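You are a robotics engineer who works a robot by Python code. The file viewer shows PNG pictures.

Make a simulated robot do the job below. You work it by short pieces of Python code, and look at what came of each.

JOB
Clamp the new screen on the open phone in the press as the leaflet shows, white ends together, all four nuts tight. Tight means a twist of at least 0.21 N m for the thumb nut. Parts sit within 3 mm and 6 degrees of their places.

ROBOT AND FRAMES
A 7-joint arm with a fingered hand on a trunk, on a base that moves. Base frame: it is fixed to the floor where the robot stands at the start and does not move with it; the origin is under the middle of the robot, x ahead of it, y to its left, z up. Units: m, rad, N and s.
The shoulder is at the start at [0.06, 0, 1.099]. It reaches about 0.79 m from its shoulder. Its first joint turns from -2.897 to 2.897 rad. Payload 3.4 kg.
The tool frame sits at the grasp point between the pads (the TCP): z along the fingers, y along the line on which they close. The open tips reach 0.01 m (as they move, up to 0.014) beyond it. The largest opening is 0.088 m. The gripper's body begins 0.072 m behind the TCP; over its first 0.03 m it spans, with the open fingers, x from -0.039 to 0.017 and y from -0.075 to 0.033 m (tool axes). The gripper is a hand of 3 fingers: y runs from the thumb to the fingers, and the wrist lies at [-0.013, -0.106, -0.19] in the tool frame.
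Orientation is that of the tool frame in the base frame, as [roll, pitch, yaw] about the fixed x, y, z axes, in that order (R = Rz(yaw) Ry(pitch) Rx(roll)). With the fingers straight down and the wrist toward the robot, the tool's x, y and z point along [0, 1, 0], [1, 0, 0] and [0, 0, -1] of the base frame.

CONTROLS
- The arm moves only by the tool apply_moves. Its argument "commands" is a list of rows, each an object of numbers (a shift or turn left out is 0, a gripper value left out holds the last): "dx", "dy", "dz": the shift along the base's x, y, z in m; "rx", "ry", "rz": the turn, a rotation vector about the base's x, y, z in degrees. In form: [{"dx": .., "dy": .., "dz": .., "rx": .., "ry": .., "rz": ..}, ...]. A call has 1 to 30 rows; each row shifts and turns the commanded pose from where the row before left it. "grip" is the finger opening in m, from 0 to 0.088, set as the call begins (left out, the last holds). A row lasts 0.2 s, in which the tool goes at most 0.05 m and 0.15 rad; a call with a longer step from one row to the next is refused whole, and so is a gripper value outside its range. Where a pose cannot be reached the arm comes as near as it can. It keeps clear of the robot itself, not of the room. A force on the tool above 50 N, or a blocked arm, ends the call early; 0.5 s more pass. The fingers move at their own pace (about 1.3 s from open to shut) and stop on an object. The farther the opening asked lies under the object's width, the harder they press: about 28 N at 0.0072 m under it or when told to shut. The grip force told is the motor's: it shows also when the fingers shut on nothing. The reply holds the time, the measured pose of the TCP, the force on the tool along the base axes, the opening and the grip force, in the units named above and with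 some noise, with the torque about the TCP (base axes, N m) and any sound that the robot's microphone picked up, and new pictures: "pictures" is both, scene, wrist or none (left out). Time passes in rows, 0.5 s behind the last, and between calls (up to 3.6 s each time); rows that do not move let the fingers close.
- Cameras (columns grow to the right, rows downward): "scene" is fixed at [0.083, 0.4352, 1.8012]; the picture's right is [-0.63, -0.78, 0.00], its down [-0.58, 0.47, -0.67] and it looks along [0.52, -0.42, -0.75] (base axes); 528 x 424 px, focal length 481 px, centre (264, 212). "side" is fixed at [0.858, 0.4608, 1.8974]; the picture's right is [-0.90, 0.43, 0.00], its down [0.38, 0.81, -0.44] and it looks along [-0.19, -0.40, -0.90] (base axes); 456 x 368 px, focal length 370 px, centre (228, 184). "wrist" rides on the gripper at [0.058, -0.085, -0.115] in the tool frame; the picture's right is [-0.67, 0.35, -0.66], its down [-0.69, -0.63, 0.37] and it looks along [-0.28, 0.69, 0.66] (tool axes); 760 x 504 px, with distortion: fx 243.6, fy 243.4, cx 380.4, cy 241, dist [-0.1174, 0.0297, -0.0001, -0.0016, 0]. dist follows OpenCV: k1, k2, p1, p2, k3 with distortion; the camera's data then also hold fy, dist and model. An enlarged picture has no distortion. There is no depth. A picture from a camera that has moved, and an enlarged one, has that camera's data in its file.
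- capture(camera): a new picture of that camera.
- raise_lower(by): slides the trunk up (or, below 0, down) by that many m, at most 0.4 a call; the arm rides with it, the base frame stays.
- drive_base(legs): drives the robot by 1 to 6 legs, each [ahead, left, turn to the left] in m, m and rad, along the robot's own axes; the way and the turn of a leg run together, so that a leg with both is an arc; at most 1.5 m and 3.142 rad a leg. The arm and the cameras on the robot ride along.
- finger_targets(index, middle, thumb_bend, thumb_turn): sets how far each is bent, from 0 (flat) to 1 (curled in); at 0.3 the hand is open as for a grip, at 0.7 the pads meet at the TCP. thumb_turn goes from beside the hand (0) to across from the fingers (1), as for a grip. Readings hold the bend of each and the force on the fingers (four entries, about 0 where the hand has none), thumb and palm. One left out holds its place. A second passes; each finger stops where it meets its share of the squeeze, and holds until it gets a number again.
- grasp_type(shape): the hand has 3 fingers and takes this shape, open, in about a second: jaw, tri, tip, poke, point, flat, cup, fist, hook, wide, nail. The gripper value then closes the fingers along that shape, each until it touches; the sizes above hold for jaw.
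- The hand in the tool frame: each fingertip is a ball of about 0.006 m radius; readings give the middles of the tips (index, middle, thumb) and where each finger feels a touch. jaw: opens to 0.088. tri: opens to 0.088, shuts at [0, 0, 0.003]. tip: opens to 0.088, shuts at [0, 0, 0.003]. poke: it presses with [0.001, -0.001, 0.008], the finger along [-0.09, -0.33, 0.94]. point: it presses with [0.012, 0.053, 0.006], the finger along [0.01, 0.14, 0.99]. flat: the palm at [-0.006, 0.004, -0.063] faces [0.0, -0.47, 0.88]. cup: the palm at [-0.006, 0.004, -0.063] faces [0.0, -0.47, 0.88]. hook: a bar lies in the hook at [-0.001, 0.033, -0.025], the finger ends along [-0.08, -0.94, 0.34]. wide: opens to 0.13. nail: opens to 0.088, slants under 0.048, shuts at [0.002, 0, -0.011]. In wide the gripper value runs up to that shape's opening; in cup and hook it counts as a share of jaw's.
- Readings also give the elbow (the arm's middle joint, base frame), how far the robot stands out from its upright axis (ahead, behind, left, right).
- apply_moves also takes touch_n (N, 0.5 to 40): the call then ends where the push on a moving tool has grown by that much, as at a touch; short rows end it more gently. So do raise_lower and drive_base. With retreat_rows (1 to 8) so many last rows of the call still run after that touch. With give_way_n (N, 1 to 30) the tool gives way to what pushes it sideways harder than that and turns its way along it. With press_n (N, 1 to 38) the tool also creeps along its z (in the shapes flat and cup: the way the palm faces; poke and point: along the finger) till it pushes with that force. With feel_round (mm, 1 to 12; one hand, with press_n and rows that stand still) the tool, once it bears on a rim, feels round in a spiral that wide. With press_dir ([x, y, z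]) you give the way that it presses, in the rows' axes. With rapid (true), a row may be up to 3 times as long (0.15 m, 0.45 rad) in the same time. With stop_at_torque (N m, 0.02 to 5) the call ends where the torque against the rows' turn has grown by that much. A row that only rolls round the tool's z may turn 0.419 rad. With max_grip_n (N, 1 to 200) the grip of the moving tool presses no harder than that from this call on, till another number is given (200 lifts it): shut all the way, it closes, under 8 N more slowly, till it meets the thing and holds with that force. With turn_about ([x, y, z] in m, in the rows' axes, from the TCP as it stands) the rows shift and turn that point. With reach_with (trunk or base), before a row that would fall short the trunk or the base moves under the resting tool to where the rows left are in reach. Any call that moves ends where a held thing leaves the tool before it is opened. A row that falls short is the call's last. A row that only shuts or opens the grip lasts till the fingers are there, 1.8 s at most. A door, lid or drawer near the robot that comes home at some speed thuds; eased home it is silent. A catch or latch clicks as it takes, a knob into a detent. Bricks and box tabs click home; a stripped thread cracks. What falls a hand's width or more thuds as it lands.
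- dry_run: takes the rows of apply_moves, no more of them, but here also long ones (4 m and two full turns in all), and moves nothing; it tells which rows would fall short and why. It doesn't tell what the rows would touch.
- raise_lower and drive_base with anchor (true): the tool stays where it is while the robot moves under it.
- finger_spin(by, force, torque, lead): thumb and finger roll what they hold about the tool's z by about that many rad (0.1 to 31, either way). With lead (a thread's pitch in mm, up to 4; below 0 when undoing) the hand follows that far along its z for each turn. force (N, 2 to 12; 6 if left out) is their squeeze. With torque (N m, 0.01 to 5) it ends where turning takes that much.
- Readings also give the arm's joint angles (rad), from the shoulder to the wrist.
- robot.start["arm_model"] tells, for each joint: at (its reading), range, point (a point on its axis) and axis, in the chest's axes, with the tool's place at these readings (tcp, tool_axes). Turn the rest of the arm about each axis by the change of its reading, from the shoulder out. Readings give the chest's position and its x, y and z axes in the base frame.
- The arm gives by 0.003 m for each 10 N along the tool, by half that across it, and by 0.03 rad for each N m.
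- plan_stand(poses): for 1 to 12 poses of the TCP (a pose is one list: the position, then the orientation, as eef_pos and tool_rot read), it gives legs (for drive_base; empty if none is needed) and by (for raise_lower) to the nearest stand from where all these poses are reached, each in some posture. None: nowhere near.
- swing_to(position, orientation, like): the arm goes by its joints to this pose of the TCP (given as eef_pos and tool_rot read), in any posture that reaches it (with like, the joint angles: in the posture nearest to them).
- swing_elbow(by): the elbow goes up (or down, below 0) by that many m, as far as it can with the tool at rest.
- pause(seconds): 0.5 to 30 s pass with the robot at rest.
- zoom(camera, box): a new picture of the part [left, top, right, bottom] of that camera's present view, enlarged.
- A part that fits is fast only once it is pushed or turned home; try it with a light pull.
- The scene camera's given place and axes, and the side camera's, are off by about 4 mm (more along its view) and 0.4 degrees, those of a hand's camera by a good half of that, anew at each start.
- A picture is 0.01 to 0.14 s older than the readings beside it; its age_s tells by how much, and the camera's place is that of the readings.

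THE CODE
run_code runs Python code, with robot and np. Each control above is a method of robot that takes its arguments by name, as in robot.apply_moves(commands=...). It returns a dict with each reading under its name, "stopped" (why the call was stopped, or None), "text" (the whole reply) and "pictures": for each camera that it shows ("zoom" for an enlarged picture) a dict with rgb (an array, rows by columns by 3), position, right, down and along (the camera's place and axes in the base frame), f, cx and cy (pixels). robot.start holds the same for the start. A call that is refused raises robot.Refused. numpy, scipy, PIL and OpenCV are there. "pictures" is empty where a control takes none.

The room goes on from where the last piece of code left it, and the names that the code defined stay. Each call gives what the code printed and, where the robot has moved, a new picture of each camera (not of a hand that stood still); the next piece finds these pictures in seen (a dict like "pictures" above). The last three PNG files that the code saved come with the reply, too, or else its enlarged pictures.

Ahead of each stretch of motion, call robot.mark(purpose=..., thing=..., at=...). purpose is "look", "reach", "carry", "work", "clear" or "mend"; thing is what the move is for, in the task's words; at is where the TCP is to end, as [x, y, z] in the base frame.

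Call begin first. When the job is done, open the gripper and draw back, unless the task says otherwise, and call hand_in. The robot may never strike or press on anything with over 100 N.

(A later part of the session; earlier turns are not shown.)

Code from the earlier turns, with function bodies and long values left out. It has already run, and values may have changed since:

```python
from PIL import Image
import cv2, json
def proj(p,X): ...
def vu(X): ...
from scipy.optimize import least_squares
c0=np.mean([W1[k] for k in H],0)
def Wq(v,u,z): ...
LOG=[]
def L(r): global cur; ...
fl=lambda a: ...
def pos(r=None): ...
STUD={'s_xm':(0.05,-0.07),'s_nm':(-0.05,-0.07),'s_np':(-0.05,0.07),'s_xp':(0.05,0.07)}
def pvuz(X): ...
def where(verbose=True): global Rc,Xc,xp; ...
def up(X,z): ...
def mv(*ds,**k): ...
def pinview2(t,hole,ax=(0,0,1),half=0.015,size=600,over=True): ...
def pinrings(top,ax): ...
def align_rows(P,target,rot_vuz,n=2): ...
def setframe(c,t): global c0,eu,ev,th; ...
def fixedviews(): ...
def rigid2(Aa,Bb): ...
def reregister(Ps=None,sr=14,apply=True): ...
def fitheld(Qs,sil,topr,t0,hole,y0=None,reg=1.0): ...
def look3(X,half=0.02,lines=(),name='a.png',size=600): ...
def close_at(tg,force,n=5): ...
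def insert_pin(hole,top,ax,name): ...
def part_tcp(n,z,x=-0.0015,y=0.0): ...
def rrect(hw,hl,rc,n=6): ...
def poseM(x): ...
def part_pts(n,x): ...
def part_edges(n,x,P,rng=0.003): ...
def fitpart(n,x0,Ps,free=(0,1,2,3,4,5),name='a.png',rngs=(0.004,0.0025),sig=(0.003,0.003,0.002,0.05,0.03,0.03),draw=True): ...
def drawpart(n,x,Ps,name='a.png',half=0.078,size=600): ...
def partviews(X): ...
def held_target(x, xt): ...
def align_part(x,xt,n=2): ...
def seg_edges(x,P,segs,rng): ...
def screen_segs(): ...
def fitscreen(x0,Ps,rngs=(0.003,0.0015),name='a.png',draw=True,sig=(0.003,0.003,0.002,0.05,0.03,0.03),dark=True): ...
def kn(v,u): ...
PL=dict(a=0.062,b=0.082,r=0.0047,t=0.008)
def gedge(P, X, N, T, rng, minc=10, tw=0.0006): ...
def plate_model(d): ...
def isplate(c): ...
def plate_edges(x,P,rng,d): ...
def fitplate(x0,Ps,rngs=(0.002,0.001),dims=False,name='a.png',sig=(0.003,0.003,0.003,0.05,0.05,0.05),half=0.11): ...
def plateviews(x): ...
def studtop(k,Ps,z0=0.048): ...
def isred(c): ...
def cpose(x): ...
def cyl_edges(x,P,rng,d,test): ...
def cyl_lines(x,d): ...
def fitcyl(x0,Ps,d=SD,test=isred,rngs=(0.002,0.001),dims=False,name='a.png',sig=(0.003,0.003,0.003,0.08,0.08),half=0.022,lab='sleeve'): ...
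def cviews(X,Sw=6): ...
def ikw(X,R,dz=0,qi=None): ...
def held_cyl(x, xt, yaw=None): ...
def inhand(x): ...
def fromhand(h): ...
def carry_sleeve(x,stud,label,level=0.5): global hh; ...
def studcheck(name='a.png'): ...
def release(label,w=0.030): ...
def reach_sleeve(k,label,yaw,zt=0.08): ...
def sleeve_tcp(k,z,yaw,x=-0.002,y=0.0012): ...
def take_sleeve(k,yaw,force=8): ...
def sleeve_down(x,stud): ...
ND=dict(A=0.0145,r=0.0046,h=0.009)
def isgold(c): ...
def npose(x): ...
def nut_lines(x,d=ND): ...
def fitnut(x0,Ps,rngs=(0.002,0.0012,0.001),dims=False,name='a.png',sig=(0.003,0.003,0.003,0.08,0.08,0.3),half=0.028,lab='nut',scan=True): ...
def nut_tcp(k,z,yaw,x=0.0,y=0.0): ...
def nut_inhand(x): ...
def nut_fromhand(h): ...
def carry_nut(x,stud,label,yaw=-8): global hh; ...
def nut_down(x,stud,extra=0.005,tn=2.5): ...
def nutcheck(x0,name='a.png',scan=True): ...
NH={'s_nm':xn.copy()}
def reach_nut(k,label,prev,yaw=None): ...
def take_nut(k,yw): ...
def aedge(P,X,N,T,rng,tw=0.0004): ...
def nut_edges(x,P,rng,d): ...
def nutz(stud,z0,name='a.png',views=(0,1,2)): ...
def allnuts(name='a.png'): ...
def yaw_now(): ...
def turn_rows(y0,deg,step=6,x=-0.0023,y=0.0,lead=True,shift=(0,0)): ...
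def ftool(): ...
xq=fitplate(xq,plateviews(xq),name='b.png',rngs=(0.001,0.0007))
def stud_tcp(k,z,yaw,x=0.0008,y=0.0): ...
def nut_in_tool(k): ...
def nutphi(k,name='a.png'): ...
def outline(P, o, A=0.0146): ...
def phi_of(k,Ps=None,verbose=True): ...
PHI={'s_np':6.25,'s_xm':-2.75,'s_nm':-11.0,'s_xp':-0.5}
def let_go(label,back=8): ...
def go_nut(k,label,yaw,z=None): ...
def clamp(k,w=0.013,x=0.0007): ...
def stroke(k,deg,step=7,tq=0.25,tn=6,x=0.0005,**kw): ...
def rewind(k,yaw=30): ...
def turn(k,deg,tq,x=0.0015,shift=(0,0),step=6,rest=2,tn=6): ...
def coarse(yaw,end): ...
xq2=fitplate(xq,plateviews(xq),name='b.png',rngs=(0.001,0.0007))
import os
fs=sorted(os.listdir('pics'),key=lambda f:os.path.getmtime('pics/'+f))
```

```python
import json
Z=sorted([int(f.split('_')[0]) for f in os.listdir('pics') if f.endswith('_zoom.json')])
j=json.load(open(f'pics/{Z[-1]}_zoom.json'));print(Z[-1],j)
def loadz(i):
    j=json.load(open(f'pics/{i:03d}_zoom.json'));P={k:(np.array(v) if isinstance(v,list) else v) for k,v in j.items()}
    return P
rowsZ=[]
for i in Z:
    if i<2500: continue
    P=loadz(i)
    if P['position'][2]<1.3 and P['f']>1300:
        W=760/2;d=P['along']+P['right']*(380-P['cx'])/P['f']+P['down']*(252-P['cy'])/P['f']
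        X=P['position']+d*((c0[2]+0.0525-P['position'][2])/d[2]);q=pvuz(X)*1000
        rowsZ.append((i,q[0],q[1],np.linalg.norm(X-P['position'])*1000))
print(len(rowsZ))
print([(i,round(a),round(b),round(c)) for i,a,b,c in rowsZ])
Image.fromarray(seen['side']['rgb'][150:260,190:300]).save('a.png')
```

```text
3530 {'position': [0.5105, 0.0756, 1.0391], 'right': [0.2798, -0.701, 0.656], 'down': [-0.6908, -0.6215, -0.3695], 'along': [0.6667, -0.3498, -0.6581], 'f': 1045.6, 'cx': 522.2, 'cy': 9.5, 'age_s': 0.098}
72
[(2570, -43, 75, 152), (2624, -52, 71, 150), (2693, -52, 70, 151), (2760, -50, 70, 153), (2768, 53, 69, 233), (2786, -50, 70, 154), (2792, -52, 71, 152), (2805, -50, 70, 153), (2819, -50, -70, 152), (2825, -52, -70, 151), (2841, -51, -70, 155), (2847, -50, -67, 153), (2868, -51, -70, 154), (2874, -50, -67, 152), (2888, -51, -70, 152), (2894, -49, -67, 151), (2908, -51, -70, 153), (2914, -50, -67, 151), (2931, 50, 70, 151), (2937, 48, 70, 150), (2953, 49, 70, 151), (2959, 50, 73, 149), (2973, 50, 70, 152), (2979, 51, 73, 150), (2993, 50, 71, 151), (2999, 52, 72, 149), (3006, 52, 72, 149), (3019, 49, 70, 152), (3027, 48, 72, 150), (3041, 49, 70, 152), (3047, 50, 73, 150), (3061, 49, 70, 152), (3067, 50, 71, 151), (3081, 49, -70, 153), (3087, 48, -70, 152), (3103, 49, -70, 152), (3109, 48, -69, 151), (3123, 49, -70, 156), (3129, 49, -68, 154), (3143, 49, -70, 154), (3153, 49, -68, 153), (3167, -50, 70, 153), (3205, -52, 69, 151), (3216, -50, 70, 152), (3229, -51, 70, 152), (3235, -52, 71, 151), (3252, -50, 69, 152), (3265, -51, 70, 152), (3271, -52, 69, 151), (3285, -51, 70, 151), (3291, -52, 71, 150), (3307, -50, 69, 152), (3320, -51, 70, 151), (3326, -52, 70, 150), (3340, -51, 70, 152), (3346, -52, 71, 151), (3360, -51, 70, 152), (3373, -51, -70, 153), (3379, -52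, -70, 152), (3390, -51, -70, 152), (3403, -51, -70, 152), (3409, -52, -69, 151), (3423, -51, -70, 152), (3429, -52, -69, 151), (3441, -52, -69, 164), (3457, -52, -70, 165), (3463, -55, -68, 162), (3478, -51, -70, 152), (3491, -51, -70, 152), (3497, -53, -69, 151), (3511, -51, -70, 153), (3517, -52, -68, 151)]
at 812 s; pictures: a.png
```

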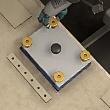

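```python
def loadP(i):
    P=loadz(i);P['rgb']=np.array(Image.open(f'pics/{i:03d}_zoom.png').convert('RGB'));return P
def rect(P,half=0.0175,n=700,ctr=None):
    d=P['along']+P['right']*(380-P['cx'])/P['f']+P['down']*(252-P['cy'])/P['f']
    z=c0[2]+0.0523
    X=P['position']+d*((z-P['position'][2])/d[2]) if ctr is None else ctr
    a=P['position']-X;a[2]=0;tanv=np.linalg.norm(a)/(P['position'][2]-z);a/=np.linalg.norm(a);b=np.cross([0,0,1],a)
    g=(np.arange(n)+0.5)/n*2*half-half
    W=X+g[None,:,None]*b+g[:,None,None]*a
    q=proj(P,W.reshape(-1,3)).reshape(n,n,2).astype(np.float32)
    return cv2.remap(P['rgb'],q[...,0],q[...,1],cv2.INTER_CUBIC),X,a,b,tanv
sel=[('nm0',2819),('nm86',2841),('nm164',2908),('nm164',3373),('nm148',3478),('nm164',3511),
     ('xp0',2931),('xp125',3019),('xp155',3061),('xm0',3081),('xm30',3143),('np0',3167),('np93',3265),('np163',3360),('np163',3340)]
ims=[]
for lab,i in sel:
    im,X,a,b,tv=rect(loadP(i),0.008,360);cv2.putText(im,f'{lab} {tv:.3f}',(5,20),0,0.7,(0,0,255),2);ims.append(im)
Image.fromarray(np.vstack([np.hstack(ims[j:j+5]) for j in (0,5,10)])).save('a.png')
```

```text
at 812 s; pictures: a.png
```

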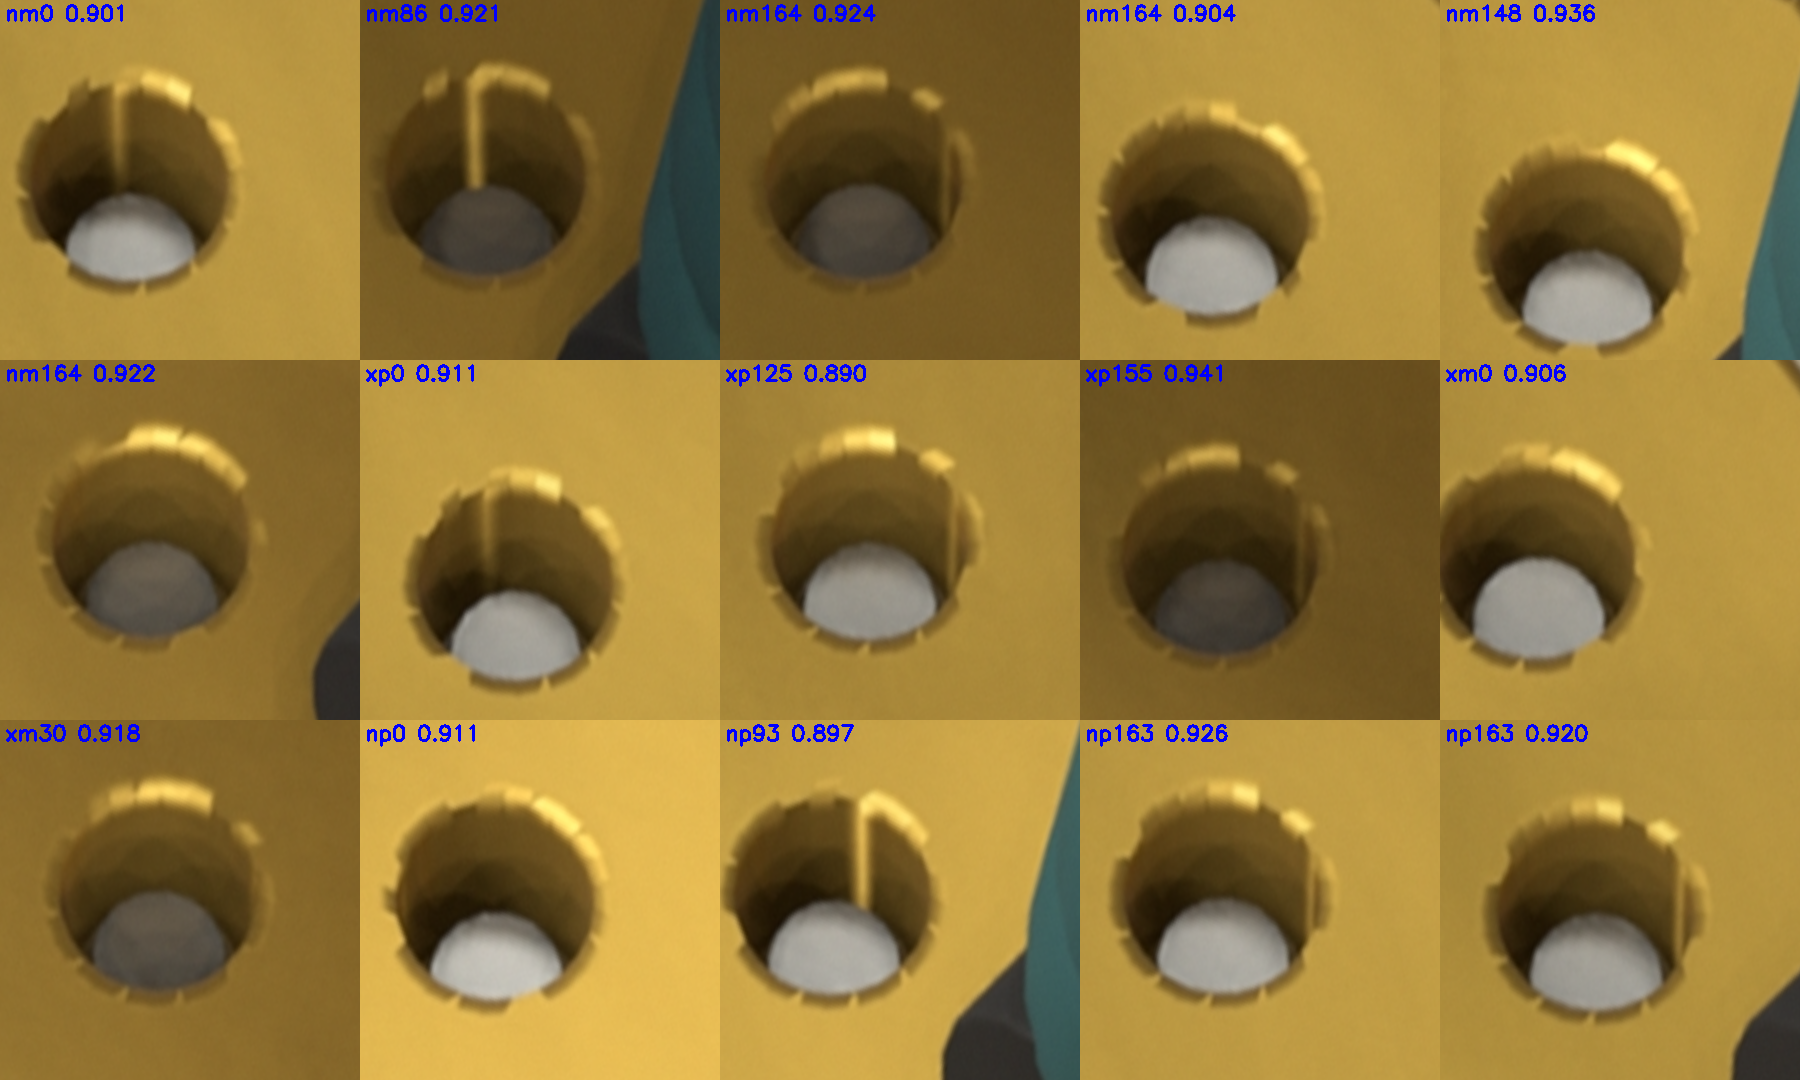

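```python
from scipy.ndimage import map_coordinates,gaussian_filter,label as cclabel
def lens(i):
    P=loadP(i);half=0.010;n=500;px=2*half/n*1000
    im,X,a,b,tv=rect(P,half,n);f=im.astype(float)
    s=gaussian_filter(f[...,2]-0.33*f[...,0],1.0)
    m=(gaussian_filter(f[...,2],2)/(gaussian_filter(f[...,0],2)+1)>0.62)&(s>10)
    lb,nn=cclabel(m);best=None
    for c in range(1,nn+1):
        ys,xs_=np.nonzero(lb==c)
        if 6000<len(ys)<16000 and abs(xs_.mean()-250)<110 and abs(ys.mean()-310)<110: best=(ys,xs_)
    if best is None: return None
    ys,xs_=best;cx,cy=xs_.mean(),ys.mean();U=[];Lo=[]
    for th_ in np.radians(np.r_[np.arange(-135,-44,3),np.arange(55,126,3)]):
        r=np.arange(10,90,0.25);v=map_coordinates(s,[cy+r*np.sin(th_),cx+r*np.cos(th_)],order=1)
        g=np.gradient(gaussian_filter(v,6));j=g.argmin()
        lo=v[min(j+32,len(v)-1)];hi=v[max(j-32,0)];h=(lo+hi)/2
        jj=np.arange(max(j-24,0),min(j+24,len(v)-1));c=[q for q in jj if v[q]>=h>v[q+1]]
        if not c: continue
        q=c[0];rr=r[q]+0.25*(v[q]-h)/(v[q]-v[q+1])
        (U if th_<0 else Lo).append((cx+rr*np.cos(th_),cy+rr*np.sin(th_)))
    U,Lo=np.array(U)*px,np.array(Lo)*px
    cu=least_squares(lambda c:(np.hypot(*(U-c).T)-2.9)/0.03,[cx*px,cy*px+1],loss='cauchy').x
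    cl=least_squares(lambda c:(np.hypot(*(Lo-c).T)-4.4)/0.03,[cx*px,cy*px-2.5],loss='cauchy').x
    return (cu[1]-cl[1])/tv,cu[0]-cl[0],float(s[int(cy),int(cx)]),tv
for i,v,u,dd in rowsZ:
    if dd>170: continue
    k=min(STUD,key=lambda k:np.hypot(STUD[k][0]*1000-v,STUD[k][1]*1000-u))
    try: r=lens(i)
    except Exception as e: r=None
    if r: print(i,k,np.round(r,3))
Image.fromarray(seen['side']['rgb'][150:260,190:300]).save('a.png')
```

```text
2570 s_np [  3.906  -0.01  101.009   0.911]
2624 s_np [ 3.93  -0.05  98.161  0.885]
2693 s_np [  3.889  -0.078 105.278   0.895]
2760 s_np [ 3.83  -0.004 95.758  0.935]
2786 s_np [ 3.806  0.027 94.441  0.944]
2792 s_np [ 3.881  0.02  95.591  0.925]
2805 s_np [  3.855  -0.027 103.022   0.92 ]
2819 s_nm [  3.852   0.032 103.481   0.901]
2825 s_nm [  3.913   0.059 111.957   0.88 ]
2841 s_nm [ 3.393  0.046 29.14   0.921]
2847 s_nm [ 3.502  0.033 34.152  0.894]
2868 s_nm [ 3.161 -0.    32.305  0.934]
2874 s_nm [ 3.253 -0.065 32.633  0.909]
2888 s_nm [ 3.186 -0.017 29.187  0.928]
2894 s_nm [ 3.269  0.116 27.334  0.902]
2908 s_nm [ 3.234 -0.057 32.861  0.924]
2914 s_nm [ 3.29  -0.017 33.148  0.9  ]
2931 s_xp [ 3.687 -0.021 98.586  0.911]
2937 s_xp [  3.751  -0.015 110.357   0.893]
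2953 s_xp [ 3.329 -0.022 30.075  0.907]
2959 s_xp [ 3.427 -0.048 26.827  0.883]
2973 s_xp [ 3.263 -0.215 33.06   0.926]
2979 s_xp [ 3.374 -0.207 31.357  0.9  ]
2993 s_xp [ 3.27  -0.097 36.045  0.895]
2999 s_xp [ 3.386 -0.175 35.339  0.87 ]
3006 s_xp [ 3.39  -0.114 35.223  0.87 ]
3019 s_xp [ 3.399  0.033 87.889  0.89 ]
3027 s_xp [ 3.381  0.043 79.306  0.915]
3061 s_xp [ 3.082  0.046 29.091  0.941]
3067 s_xp [ 3.124  0.116 30.648  0.934]
3081 s_xm [ 3.146  0.035 93.819  0.906]
3087 s_xm [ 3.197  0.01  93.787  0.891]
3103 s_xm [ 3.199  0.015 70.609  0.92 ]
3109 s_xm [ 3.244  0.057 76.118  0.904]
3123 s_xm [ 2.974  0.037 32.616  0.942]
3129 s_xm [ 3.035 -0.149 35.755  0.923]
3143 s_xm [ 2.994  0.02  38.138  0.918]
3153 s_xm [ 3.059  0.158 35.606  0.901]
3167 s_np [  3.767   0.108 119.972   0.911]
3205 s_np [  3.851   0.119 115.136   0.892]
3216 s_np [  3.812   0.046 101.658   0.911]
3229 s_np [ 3.682  0.067 79.424  0.913]
3235 s_np [ 3.749  0.02  90.589  0.895]
3252 s_np [ 3.66   0.055 76.111  0.895]
3265 s_np [  3.522   0.048 105.095   0.897]
3271 s_np [  3.565   0.075 102.3     0.882]
3285 s_np [ 3.415  0.042 92.068  0.909]
3291 s_np [ 3.505  0.006 89.574  0.892]
3307 s_np [  3.364   0.071 105.475   0.902]
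3320 s_np [  3.383   0.044 104.152   0.907]
3326 s_np [  3.445   0.044 105.718   0.892]
3340 s_np [ 3.269 -0.    96.879  0.92 ]
3346 s_np [  3.324  -0.023 104.122   0.905]
3360 s_np [  3.357  -0.007 103.309   0.926]
3373 s_nm [  3.272  -0.062 103.315   0.904]
3379 s_nm [  3.329  -0.008 100.395   0.89 ]
3390 s_nm [ 3.306  0.004 94.827  0.908]
3403 s_nm [ 3.353 -0.032 70.923  0.92 ]
3409 s_nm [ 3.407 -0.044 67.855  0.904]
3441 s_nm [ 3.422  0.012 81.151  0.785]
3457 s_nm [ 3.37   0.028 78.997  0.795]
3478 s_nm [  3.352  -0.038 105.568   0.936]
3491 s_nm [ 3.354 -0.031 76.864  0.908]
3497 s_nm [ 3.414 -0.051 78.459  0.892]
3511 s_nm [ 3.234  0.171 43.191  0.922]
3517 s_nm [ 3.281  0.031 38.668  0.905]
at 812 s; pictures: a.png
```

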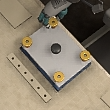

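```python
KS=['s_xm','s_np','s_nm','s_xp'];PV=np.array([STUD[k] for k in KS])*1000
from scipy.optimize import minimize
def loads(d,d0,k,Kp,a,b):
    u=d0-np.array(d);B=np.c_[np.ones(4),PV[:,0]/50,PV[:,1]/70];Km=np.diag([Kp,Kp*a*a,Kp*b*b])
    act=np.ones(4,bool)
    for it in range(10):
        z=np.linalg.solve(Km+k*(B[act].T@B[act]),k*B[act].T@u[act]);F=k*(u-B@z)
        na=F>0
        if (na==act).all(): break
        act=na
    return np.maximum(F,0),z
s_=1.25/360
XM0,NP0,NM0,XP0=3.15,3.85,3.87,3.74
def st(xm=0,np_=0,nm=0,xp_=0): return [XM0-s_*xm,NP0-s_*np_,NM0-s_*nm,XP0-s_*xp_]
OBS=[(st(),0,0.22,0.08),(st(),1,0.25,0.08),(st(nm=86),2,0.06,0.02),(st(nm=164),2,0.17,0.06),
 (st(nm=164,xp_=82),3,0.16,0.02),(st(nm=164,xp_=108),3,0.21,0.02),(st(nm=164,xp_=125),3,0.25,0.02),(st(nm=164,xp_=155),3,0.27,0.03),
 (st(11,0,164,155),0,0.11,0.025),(st(30,0,164,155),0,0.30,0.15),
 (st(30,41,164,155),1,0.015,0.02),(st(30,93,164,155),1,0.10,0.02),(st(30,126,164,155),1,0.18,0.02),(st(30,136,164,155),1,0.23,0.02),(st(30,163,164,155),1,0.30,0.02),
 (st(30,163,160,155),2,0.07,0.025)]
def resid(y):
    d0,k,Kp,a,b,T0=y[0],np.exp(y[1]),np.exp(y[2]),y[3],y[4],y[5]
    r=[(loads(d,d0,k,Kp,a,b)[0][j]+T0-T)/sg for d,j,T,sg in OBS]
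    z=loads(st(30,163,164,155),d0,k,Kp,a,b)[1]
    return np.r_[r,(z[0]-0.37)/0.15,(T0-0.02)/0.01,(d0-3.85)/0.15,(a-0.5)/0.3,(b-0.7)/0.4]
best=None
for k0 in (0.5,1.5,5):
    for Kp0 in (0.3,1,3):
        s=least_squares(resid,[3.85,np.log(k0),np.log(Kp0),0.5,0.7,0.02])
        if best is None or s.cost<best.cost: best=s
y=best.x;print('cost',best.cost,'d0,k,Kp,a,b,T0',y[0],np.exp(y[1:3]),y[3:])
for (d,j,T,sg),r in zip(OBS,best.fun): print(KS[j],np.round(d,2),T,round(T+r*sg,3))
print('now',loads(st(30,163,164,155),y[0],*np.exp(y[1:3]),y[3],y[4]))
Image.fromarray(seen['side']['rgb'][150:260,190:300]).save('a.png')
```

```text
cost 3.5790783120931717 d0,k,Kp,a,b,T0 3.7740434261315565 [2.6702 1.4819] [0.5669 0.9079 0.02  ]
s_xm [3.15 3.85 3.87 3.74] 0.22 0.235
s_np [3.15 3.85 3.87 3.74] 0.25 0.123
s_nm [3.15 3.85 3.57 3.74] 0.06 0.065
s_nm [3.15 3.85 3.3  3.74] 0.17 0.159
s_xp [3.15 3.85 3.3  3.46] 0.16 0.166
s_xp [3.15 3.85 3.3  3.36] 0.21 0.211
s_xp [3.15 3.85 3.3  3.31] 0.25 0.24
s_xp [3.15 3.85 3.3  3.2 ] 0.27 0.291
s_xm [3.11 3.85 3.3  3.2 ] 0.11 0.1
s_xm [3.05 3.85 3.3  3.2 ] 0.3 0.123
s_np [3.05 3.71 3.3  3.2 ] 0.015 0.02
s_np [3.05 3.53 3.3  3.2 ] 0.1 0.094
s_np [3.05 3.41 3.3  3.2 ] 0.18 0.191
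s_np [3.05 3.38 3.3  3.2 ] 0.23 0.221
s_np [3.05 3.28 3.3  3.2 ] 0.3 0.3
s_nm [3.05 3.28 3.31 3.2 ] 0.07 0.077
now (array([0.3184, 0.2801, 0.0689, 0.069 ]), array([ 0.497 ,  0.0806, -0.0313]))
at 812 s; pictures: a.png
```

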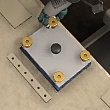

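```python
k='s_nm'
for it in range(3):
    mv(*turn_rows(yaw_now(),-2,2,x=0.0),grip=0.0098,touch_n=6)
    if cur['stopped'] or cur['wrist_torque'][2]>=0.27 or cur['fingertips'][2][0]>0.002: break
Tnm=cur['wrist_torque'][2]
robot.mark(purpose='clear',thing='thumb nut 1',at=fl(up(Xc,0.075)))
mv((0,0,0,0,0,0),(0,0,0,0,0,3),(0,0,0,0,0,3),grip=0.038)
where();nut_in_tool(k);p=phi_of(k);PHI[k]=p
look3(Wq(-0.05,-0.07,0.05),0.05)
```

```text
t 813.6 vuz [-50.2 -73.5  50.1] rot(v,u,z)deg [  0.19   0.06 -21.43] F [-0.2 -3.9  0.1] Tq [-0.03, -0.01, 0.08] w 0.0155 gf 27.7 ff [15.1, 14.4, 0.1, 0.0, 28.3, 0.1] stop stopped in row 1: the force on the tool changed by as much as was asked; the commanded pose now lies on the row's line, as far along as the tool got
   tips [[8.4, 14.4, 3.6], [-2.5, 14.1, 3.2], [-2.7, -17.4, 2.0]] q [0.611, -0.291, 0.236, 2.103, 0.122, 0.681, -0.08]
   >> touch: [[0.0091, 0.0121, 0.003], [-0.0018, 0.0117, 0.0028], [-0.0017, -0.0143, 0.0022]]
   >> joints allow a turn about the tool's z of: [2.269, -2.443]
   >> stopped in row 1: the force on the tool changed by as much as was asked; the commanded pose now lies on the row's line, as far along as the tool got
t 815.9 vuz [-50.2 -72.5  50.6] rot(v,u,z)deg [  0.21  -0.18 -15.76] F [-1.3 -0.3  0.8] Tq [-0.01, 0.03, 0.0] w 0.0394 gf 0.0 ff [0.0, 0.0, 0.1, 0.0, 0.0, 0.0] stop None
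   tips [[7.7, 25.3, 3.1], [-6.8, 24.9, 2.9], [-0.2, -26.3, 1.8]] q [0.56, -0.281, 0.164, 2.096, 0.204, 0.689, -0.248]
   >> joints allow a turn about the tool's z of: [2.269, -2.443]
pnp 37 [-1.48  0.24 -0.32 -1.66 -1.31 -4.44] cost 5.3
tcp by camera [-50.51 -72.72  50.28] rot [  0.07  -0.08 -15.87]
   nut in tool [ 2.6 -0.7 -2.1]
   phi s_nm 5.25 [('sR', 4.5, 64), ('sb', 4.5, 53), ('st', 5.75, 59), ('dR', 6.0, 42), ('db', 4.5, 120), ('dt', 5.25, 100), ('wR', 4.0, 149), ('wb', 6.0, 88), ('wt', 6.25, 90)]
at 816 s; pictures: scene, wrist, side, a.png
```

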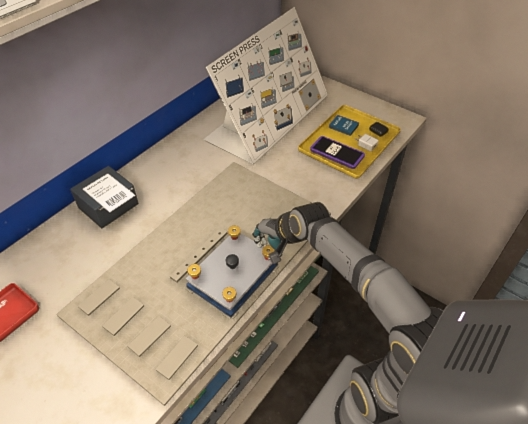

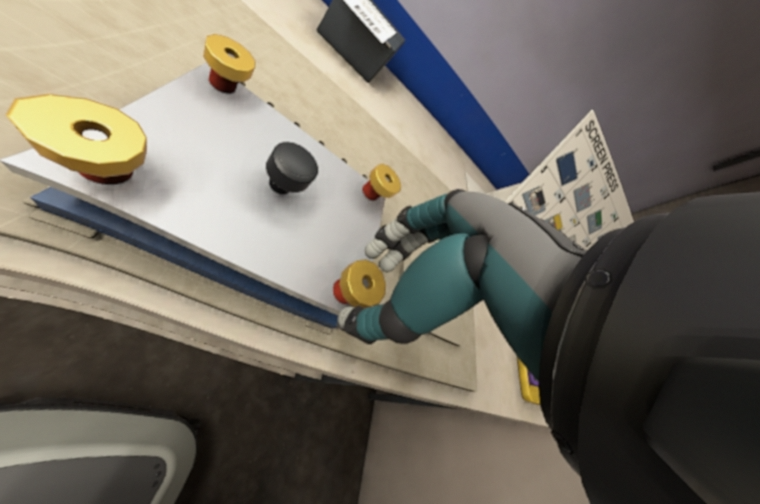

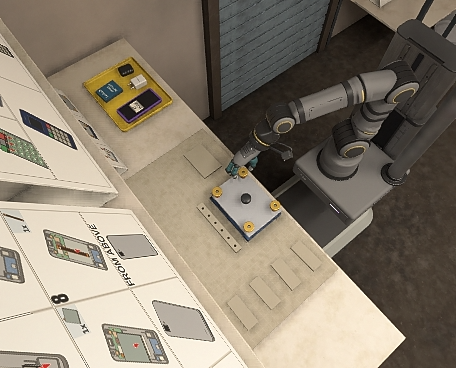

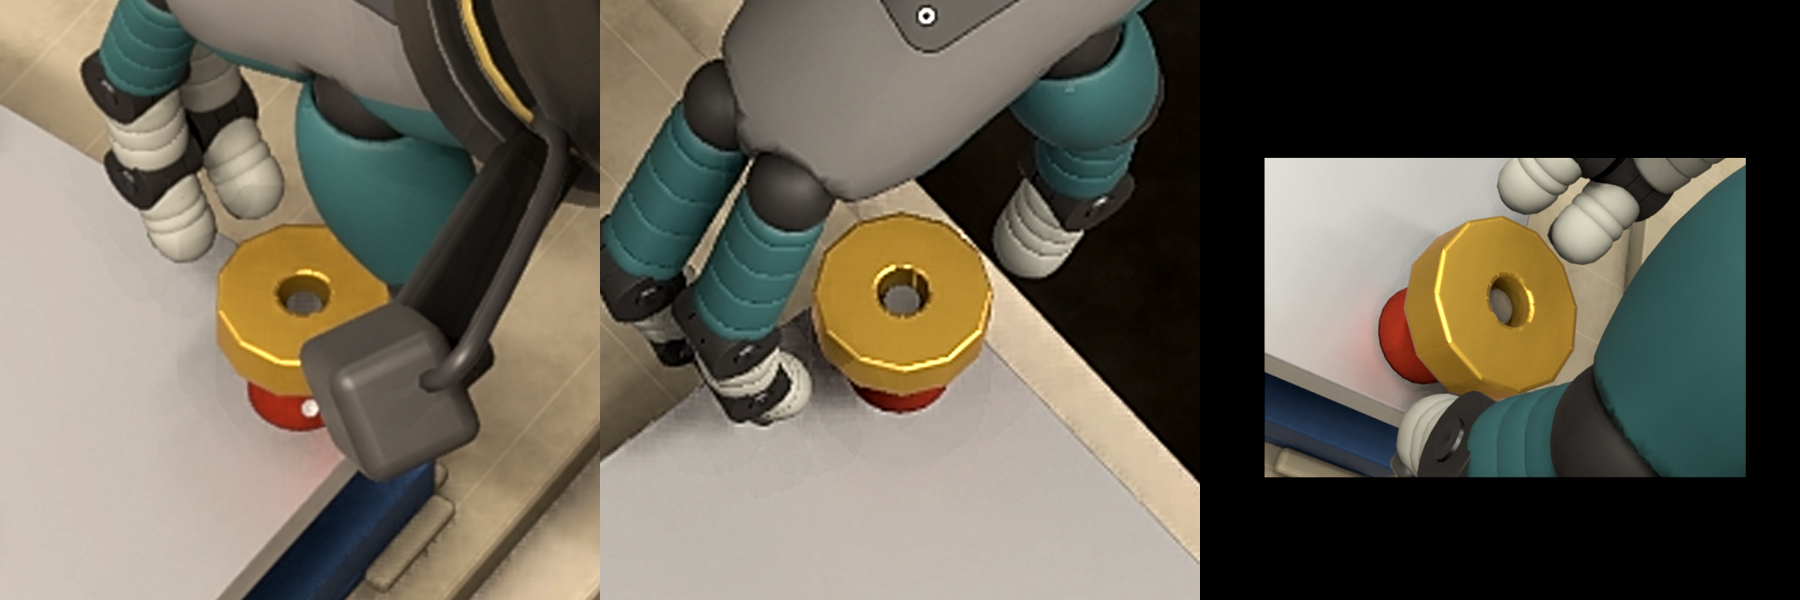

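```python
def twist(k,deg,Tmax,x=0.0014,step=6,shift=(0,0),rest=1):
    y0=yaw_now();T0=cur['wrist_torque'][2]
    mv(*turn_rows(y0,-deg,step,x=x,shift=shift),*[(0,0,0)]*rest,touch_n=6,stop_at_torque=max(0.05,Tmax-T0))
    ftool();print('   hand turned',round(y0-yaw_now(),1))
    return cur['wrist_torque'][2]
def release(k,label):
    robot.mark(purpose='clear',thing=label,at=fl(up(Xc,0.075)))
    mv((0,0,0,0,0,0),(0,0,0,0,0,3),(0,0,0,0,0,3),grip=0.038)
    where();nut_in_tool(k);p=phi_of(k);print('   nut (mod 30)',(PHI[k]-p)%30);PHI[k]=p
    return cur['stopped'] is None and max(cur['finger forces'])<1.5
k='s_nm'
robot.mark(purpose='work',thing='thumb nut 1',at=fl(stud_tcp(k,NH[k][2]-0.0022,yaw_now())))
ok=clamp(k,x=0.0014);print(ok)
if ok:
    T=twist(k,32,0.30,rest=2)
    if T>=0.26 or cur['stopped']: release(k,'thumb nut 1')
    else: where();nut_in_tool(k);phi_of(k)
look3(Wq(-0.05,-0.07,0.05),0.05)
```

```text
t 817.0 vuz [-51.8 -70.5  49.4] rot(v,u,z)deg [  0.22  -0.07 -15.76] F [-2.3 -1.4  0. ] Tq [0.01, -0.01, -0.01] w 0.023 gf 27.7 ff [11.8, 10.1, 0.1, 0.0, 23.8, 0.0] stop None
   tips [[7.9, 17.2, 2.6], [-8.2, 16.2, 2.1], [-0.6, -16.0, 2.1]] q [0.559, -0.286, 0.166, 2.105, 0.204, 0.686, -0.246]
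   >> mean force: [-1.97, -0.82, 0.22]
   >> touch: [[0.0067, 0.0137, 0.0025], [-0.0054, 0.0122, 0.0019], [-0.001, -0.0131, 0.0017]]
   >> joints allow a turn about the tool's z of: [2.269, -2.443]
   F tool [-0.9 -2.  -0.2] Tz -0.01 yaw -15.8
True
t 819.0 vuz [-50.4 -70.1  49.8] rot(v,u,z)deg [  0.29  -0.57 -38.73] F [-1.3  0.1 -0.4] Tq [0.03, 0.0, 0.33] w 0.0189 gf 24.8 ff [14.5, 10.7, 0.0, 0.0, 26.9, 0.2] stop stopped in row 6: the torque grew by the amount asked; the commanded pose is now the measured one
   tips [[7.9, 15.5, 2.8], [-6.6, 17.1, 3.5], [-6.6, -15.5, 1.0]] q [0.763, -0.316, 0.469, 2.101, -0.131, 0.716, 0.463]
   >> touch: [[0.0068, 0.0117, 0.0028], [-0.0063, 0.0137, 0.003], [-0.0057, -0.0146, 0.0014]]
   >> joints allow a turn about the tool's z of: [1.92, -2.793]
   >> stopped in row 6: the torque grew by the amount asked; the commanded pose is now the measured one
   F tool [-0.7 -1.1  0.4] Tz 0.33 yaw -38.7
   hand turned 23.0
t 820.9 vuz [-50.7 -70.2  49.7] rot(v,u,z)deg [  0.17  -0.45 -33.46] F [-0.7 -0.8  0.1] Tq [-0.02, -0.03, 0.0] w 0.0377 gf 0.0 ff [0.1, 0.0, 0.0, 0.0, 0.0, 0.0] stop None
   tips [[8.4, 24.5, 3.6], [-6.9, 25.1, 3.1], [-0.2, -25.7, 3.3]] q [0.707, -0.316, 0.391, 2.112, -0.059, 0.691, 0.304]
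   >> joints allow a turn about the tool's z of: [2.094, -2.618]
pnp 52 [-1.22  1.23 -0.74 -3.67 -0.75 -0.51] cost 6.3
tcp by camera [-51.39 -69.73  49.13] rot [ -0.05  -0.37 -33.41]
   nut in tool [ 0.2  0.9 -3.2]
   phi s_nm 5.0 [('sR', 3.5, 30), ('sb', 4.5, 48), ('st', 5.75, 24), ('dR', 5.75, 87), ('db', 4.75, 110), ('dt', 5.0, 99), ('wR', 3.75, 136), ('wb', 5.25, 93), ('wt', 6.25, 87)]
   nut (mod 30) 0.25
at 821 s; pictures: scene, wrist, side, a.png
```

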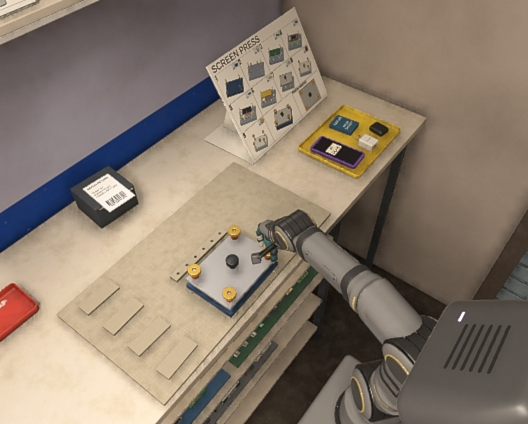

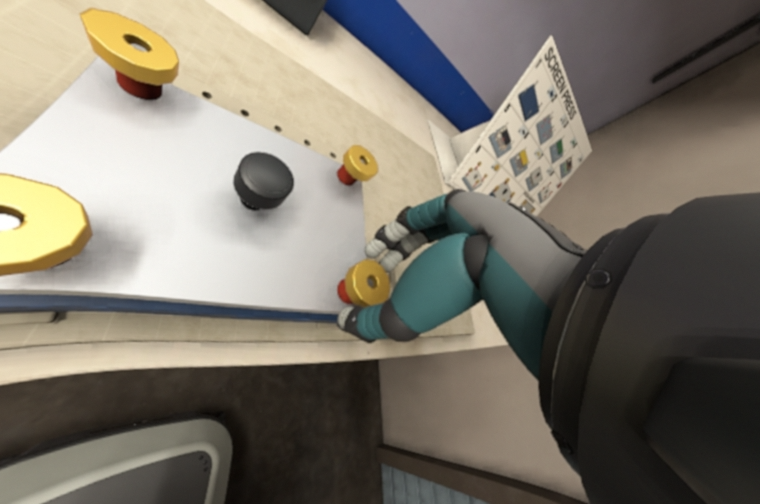

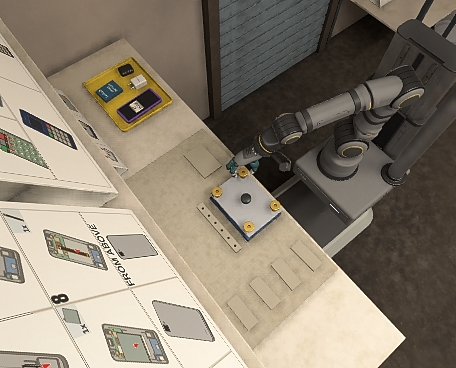

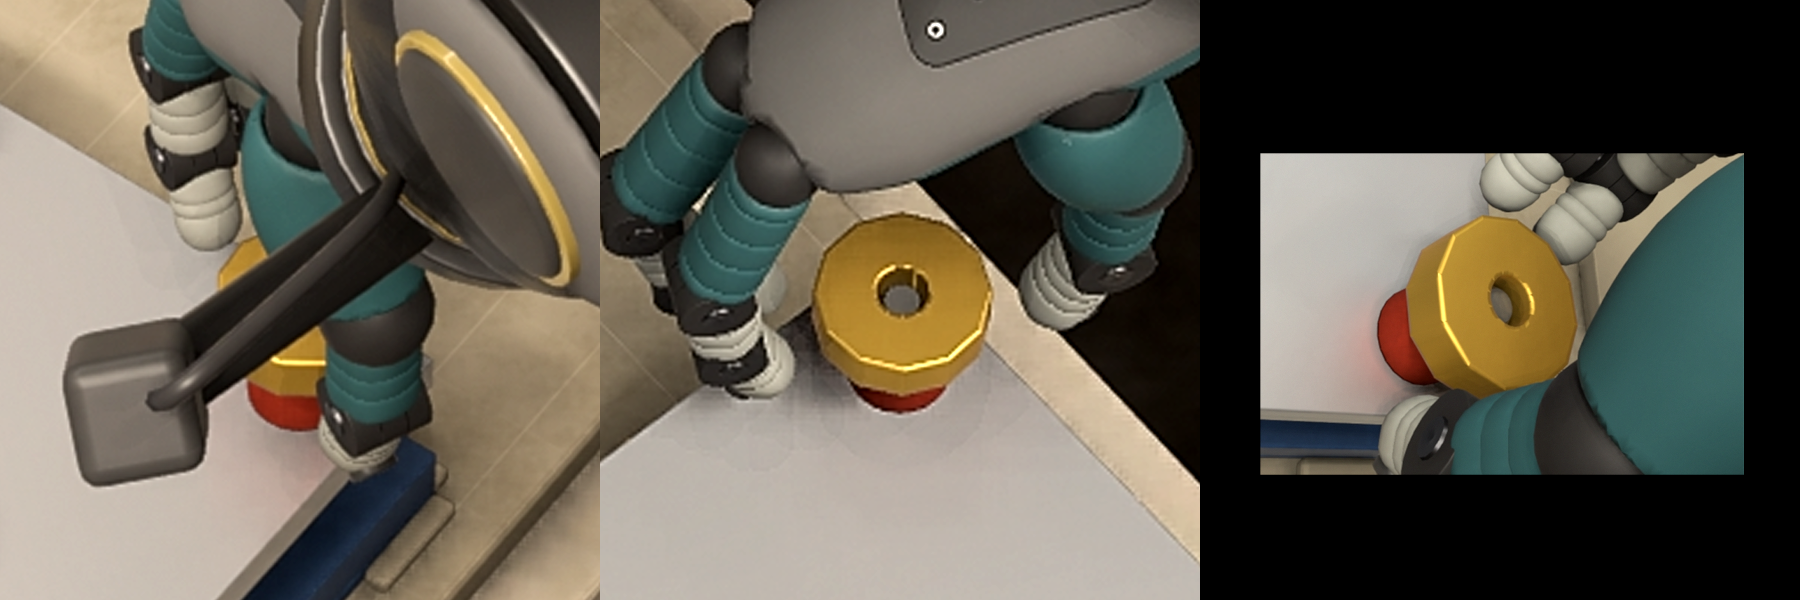

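```python
k='s_xp'
go_nut(k,'thumb nut 2',35)
ok=cur['stopped'] is None and max(cur['finger forces'])<1.5
p=phi_of(k);print(PHI[k]);PHI[k]=p
if ok:
    robot.mark(purpose='work',thing='thumb nut 2',at=fl(stud_tcp(k,NH[k][2]-0.0022,35)))
    ok=clamp(k,x=0.0014);print(ok)
if ok:
    T=twist(k,45,0.31,rest=2,step=6.5)
    if T>=0.27 or cur['stopped']: release(k,'thumb nut 2')
    else: where();nut_in_tool(k);p=phi_of(k);print('   nut (mod 30)',(PHI[k]-p)%30);PHI[k]=p
look3(Wq(0.05,0.07,0.05),0.05)
```

```text
t 825.9 vuz [50.9 69.9 49.7] rot(v,u,z)deg [ 0.07 -0.02 35.12] F [-0.3  0.1  0.3] Tq [0.01, 0.01, -0.03] w 0.0376 gf 0.1 ff [0.0, 0.0, 0.0, 0.0, 0.0, 0.0] stop None
   tips [[8.4, 24.5, 3.6], [-6.9, 25.1, 3.1], [-0.2, -25.7, 3.3]] q [0.332, 0.148, 0.25, 1.655, 0.49, 0.897, -0.953]
   >> joints allow a turn about the tool's z of: [2.618, -1.396]
pnp 55 [ 0.21 -2.42 -1.01  0.53 -4.28 -1.38] cost 9.9
tcp by camera [51.3  68.22 50.05] rot [-0.18 -0.11 35.24]
   nut in tool [ 2.4 -0.5 -2.3]
   phi s_xp -4.0 [('sR', -4.0, 118), ('sb', -4.0, 107), ('st', -3.5, 89), ('wR', -5.75, 87), ('wb', -3.25, 85), ('wt', -3.25, 38)]
-4.25
t 827.1 vuz [49.3 69.9 50.7] rot(v,u,z)deg [-0.03 -0.11 35.12] F [-2.1 -2.1  0.2] Tq [-0.03, 0.02, -0.11] w 0.0195 gf 27.2 ff [10.7, 11.2, 0.0, 0.0, 24.7, 0.0] stop None
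   tips [[9.0, 15.3, 3.0], [-6.8, 16.6, 2.2], [1.3, -17.7, 1.2]] q [0.332, 0.143, 0.25, 1.66, 0.49, 0.897, -0.951]
   >> mean force: [-2.09, -1.65, -0.21]
   >> touch: [[0.0071, 0.0117, 0.0037], [-0.0055, 0.0124, 0.0022], [0.0006, -0.0141, 0.0023]]
   >> joints allow a turn about the tool's z of: [2.618, -1.396]
   F tool [ 0.5 -2.6  0.2] Tz -0.11 yaw 35.1
True
t 829.0 vuz [48.6 71.  49.4] rot(v,u,z)deg [0.23 0.04 4.76] F [-0.4  1.  -0.3] Tq [-0.03, 0.0, 0.18] w 0.0188 gf 23.3 ff [12.8, 11.1, 0.0, 0.0, 20.0, 0.0] stop stopped in row 7: the force on the tool changed by as much as was asked; the commanded pose now lies on the row's line, as far along as the tool got
   tips [[8.6, 13.7, 3.6], [-7.8, 18.6, 2.8], [-3.5, -16.9, 2.0]] q [0.197, 0.03, 0.232, 1.787, 0.061, 0.682, -0.105]
   >> touch: [[0.0065, 0.0115, 0.003], [-0.0056, 0.0146, 0.0028], [-0.0025, -0.012, 0.0018]]
   >> joints allow a turn about the tool's z of: [2.094, -1.92]
   >> stopped in row 7: the force on the tool changed by as much as was asked; the commanded pose now lies on the row's line, as far along as the tool got
   F tool [ 1.  -0.3  0.3] Tz 0.18 yaw 4.8
   hand turned 30.4
t 830.9 vuz [49.1 71.2 51.1] rot(v,u,z)deg [ 0.1   0.22 10.54] F [ 0.5 -0.4 -0.4] Tq [-0.05, 0.03, -0.05] w 0.0394 gf 0.1 ff [0.1, 0.0, 0.0, 0.0, 0.1, 0.0] stop None
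   tips [[7.8, 25.2, 2.6], [-8.0, 24.1, 3.6], [0.3, -25.9, 1.7]] q [0.218, 0.042, 0.227, 1.772, 0.175, 0.705, -0.297]
   >> joints allow a turn about the tool's z of: [2.094, -1.92]
pnp 75 [-1.15 -0.24 -1.85 -0.84 -2.58 -0.28] cost 16.3
tcp by camera [48.87 71.34 51.03] rot [-0.05  0.15 10.54]
   nut in tool [-1.5  0.4 -1.3]
   phi s_xp -12.5 [('sR', -12.5, 53), ('sb', -13.75, 103), ('st', -12.0, 75), ('db', -13.25, 54), ('dt', -13.0, 30), ('wR', -14.0, 80), ('wb', -11.5, 88), ('wt', -12.0, 45)]
   nut (mod 30) 8.5
at 831 s; pictures: scene, wrist, side, a.png
```

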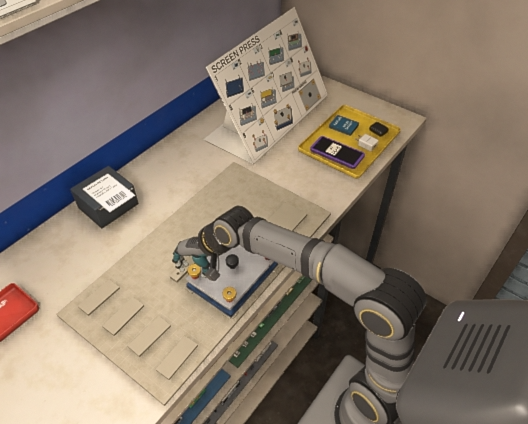

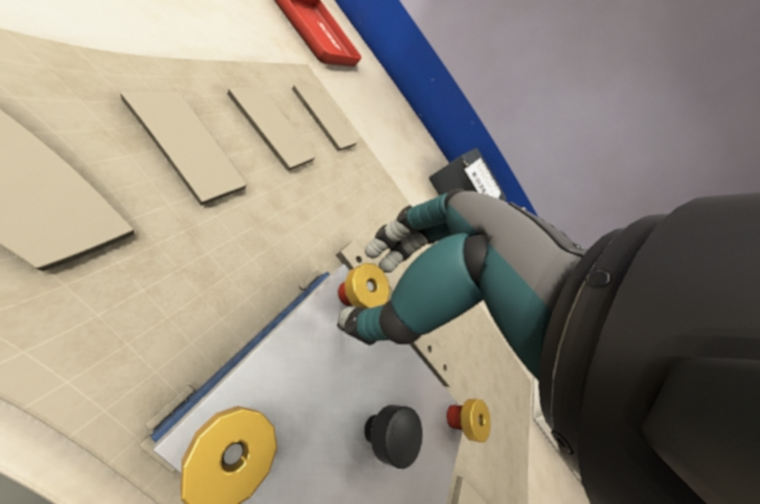

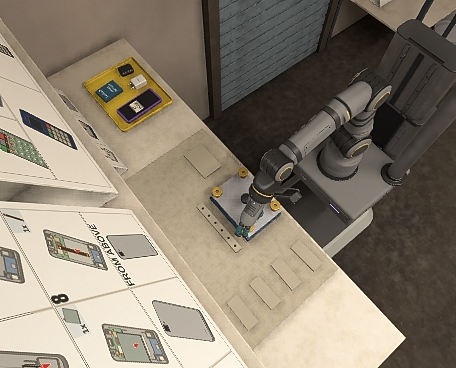

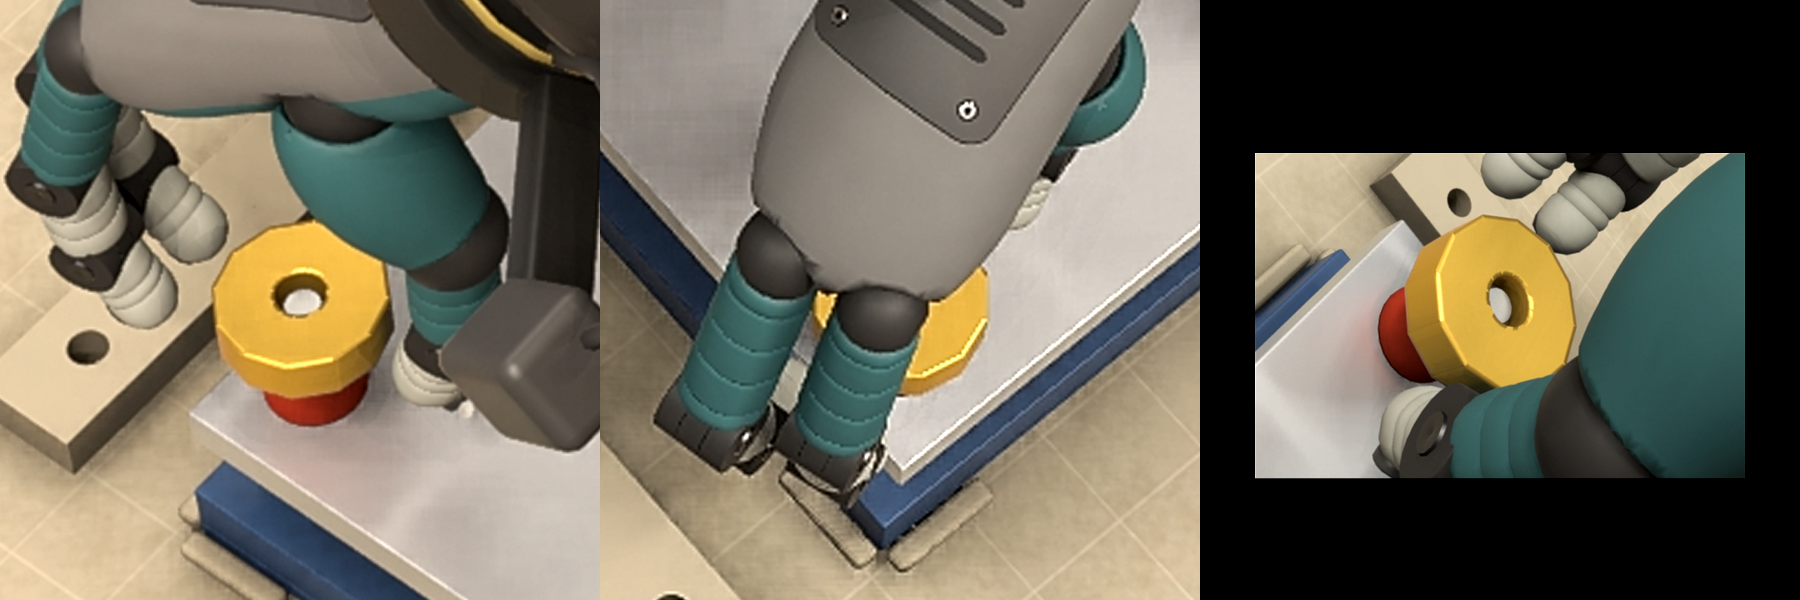

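```python
def twist(k,deg,Tmax,x=0.0014,step=6,shift=(0,0),rest=1,tn=7.5):
    y0=yaw_now();T0=cur['wrist_torque'][2]
    mv(*turn_rows(y0,-deg,step,x=x,shift=shift),*[(0,0,0)]*rest,touch_n=tn,stop_at_torque=max(0.05,Tmax-T0))
    ftool();print('   hand turned',round(y0-yaw_now(),1))
    return cur['wrist_torque'][2]
def after(k,label,T,Tdone=0.28):
    if T>=Tdone: return release(k,label)
    where();nut_in_tool(k);p=phi_of(k);print('   nut (mod 30)',(PHI[k]-p)%30);PHI[k]=p
k='s_xp'
robot.mark(purpose='work',thing='thumb nut 2',at=fl(stud_tcp(k,NH[k][2]-0.0022,yaw_now())))
ok=clamp(k,x=0.0016);print(ok)
if ok:
    p=phi_of(k);print('   nut (mod 30)',(PHI[k]-p)%30);PHI[k]=p
    T=twist(k,42,0.31,rest=2,step=6,x=0.0016)
    after(k,'thumb nut 2',T)
look3(Wq(0.05,0.07,0.05),0.05)
```

```text
t 832.2 vuz [48.3 69.2 49.5] rot(v,u,z)deg [ 0.1   0.22 10.54] F [-1.7  0.9 -0.6] Tq [0.01, 0.07, 0.08] w 0.0213 gf 28.2 ff [12.5, 11.3, 0.1, 0.0, 24.9, 0.0] stop None
   tips [[8.2, 17.1, 2.6], [-9.2, 16.3, 1.9], [0.4, -16.3, 1.9]] q [0.222, 0.044, 0.223, 1.775, 0.183, 0.7, -0.311]
   >> mean force: [-0.89, 0.12, 0.25]
   >> touch: [[0.0065, 0.0139, 0.0035], [-0.0073, 0.0139, 0.0015], [0.0, -0.0126, 0.0025]]
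   >> joints allow a turn about the tool's z of: [2.094, -1.745]
   F tool [ 0.5 -0.8 -0.2] Tz 0.08 yaw 10.5
True
   phi s_xp -12.5 [('sR', 2.25, 37), ('sb', -14.75, 74), ('st', -12.25, 77), ('db', -13.5, 51), ('dt', -13.0, 33)]
   nut (mod 30) 0.0
t 834.3 vuz [49.9 67.4 48.8] rot(v,u,z)deg [  0.5   -0.15 -25.27] F [-1.8 -1.5  0.3] Tq [0.01, -0.07, 0.33] w 0.0186 gf 23.4 ff [14.5, 8.3, 0.0, 0.1, 24.7, 0.0] stop stopped in row 8: the torque grew by the amount asked; the commanded pose is now the measured one
   tips [[7.7, 15.7, 3.1], [-7.0, 15.5, 3.1], [-6.7, -15.6, 1.0]] q [0.073, 0.059, 0.258, 1.761, -0.492, 0.826, 0.848]
   >> touch: [[0.0064, 0.0126, 0.0037], [-0.0078, 0.0113, 0.0031], [-0.005, -0.0131, 0.0008]]
   >> joints allow a turn about the tool's z of: [1.571, -2.443]
   >> stopped in row 8: the torque grew by the amount asked; the commanded pose is now the measured one
   F tool [-2.1 -1.  -0.3] Tz 0.33 yaw -25.3
   hand turned 35.8
t 836.4 vuz [49.9 67.4 49. ] rot(v,u,z)deg [  0.27  -0.14 -20.  ] F [0.  0.5 0.1] Tq [0.01, 0.0, 0.0] w 0.039 gf 0.1 ff [0.1, 0.1, 0.0, 0.1, 0.0, 0.0] stop None
   tips [[8.2, 24.7, 2.8], [-7.4, 25.1, 3.4], [0.6, -25.9, 1.9]] q [0.094, 0.044, 0.251, 1.777, -0.419, 0.775, 0.703]
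   >> joints allow a turn about the tool's z of: [1.571, -2.443]
pnp 42 [-0.39  0.46 -0.37 -0.92 -1.01 -1.41] cost 2.8
tcp by camera [49.   68.37 49.39] rot [  0.18  -0.08 -19.99]
   nut in tool [ 1.7 -0.1 -2.9]
   phi s_xp -13.0 [('sR', -13.0, 27), ('sb', -13.5, 44), ('dR', -13.75, 33), ('db', -13.5, 90), ('dt', -12.25, 87), ('wR', -12.5, 40), ('wb', -13.25, 115), ('wt', -12.25, 96)]
   nut (mod 30) 0.5
at 836 s; pictures: scene, wrist, side, a.png
```

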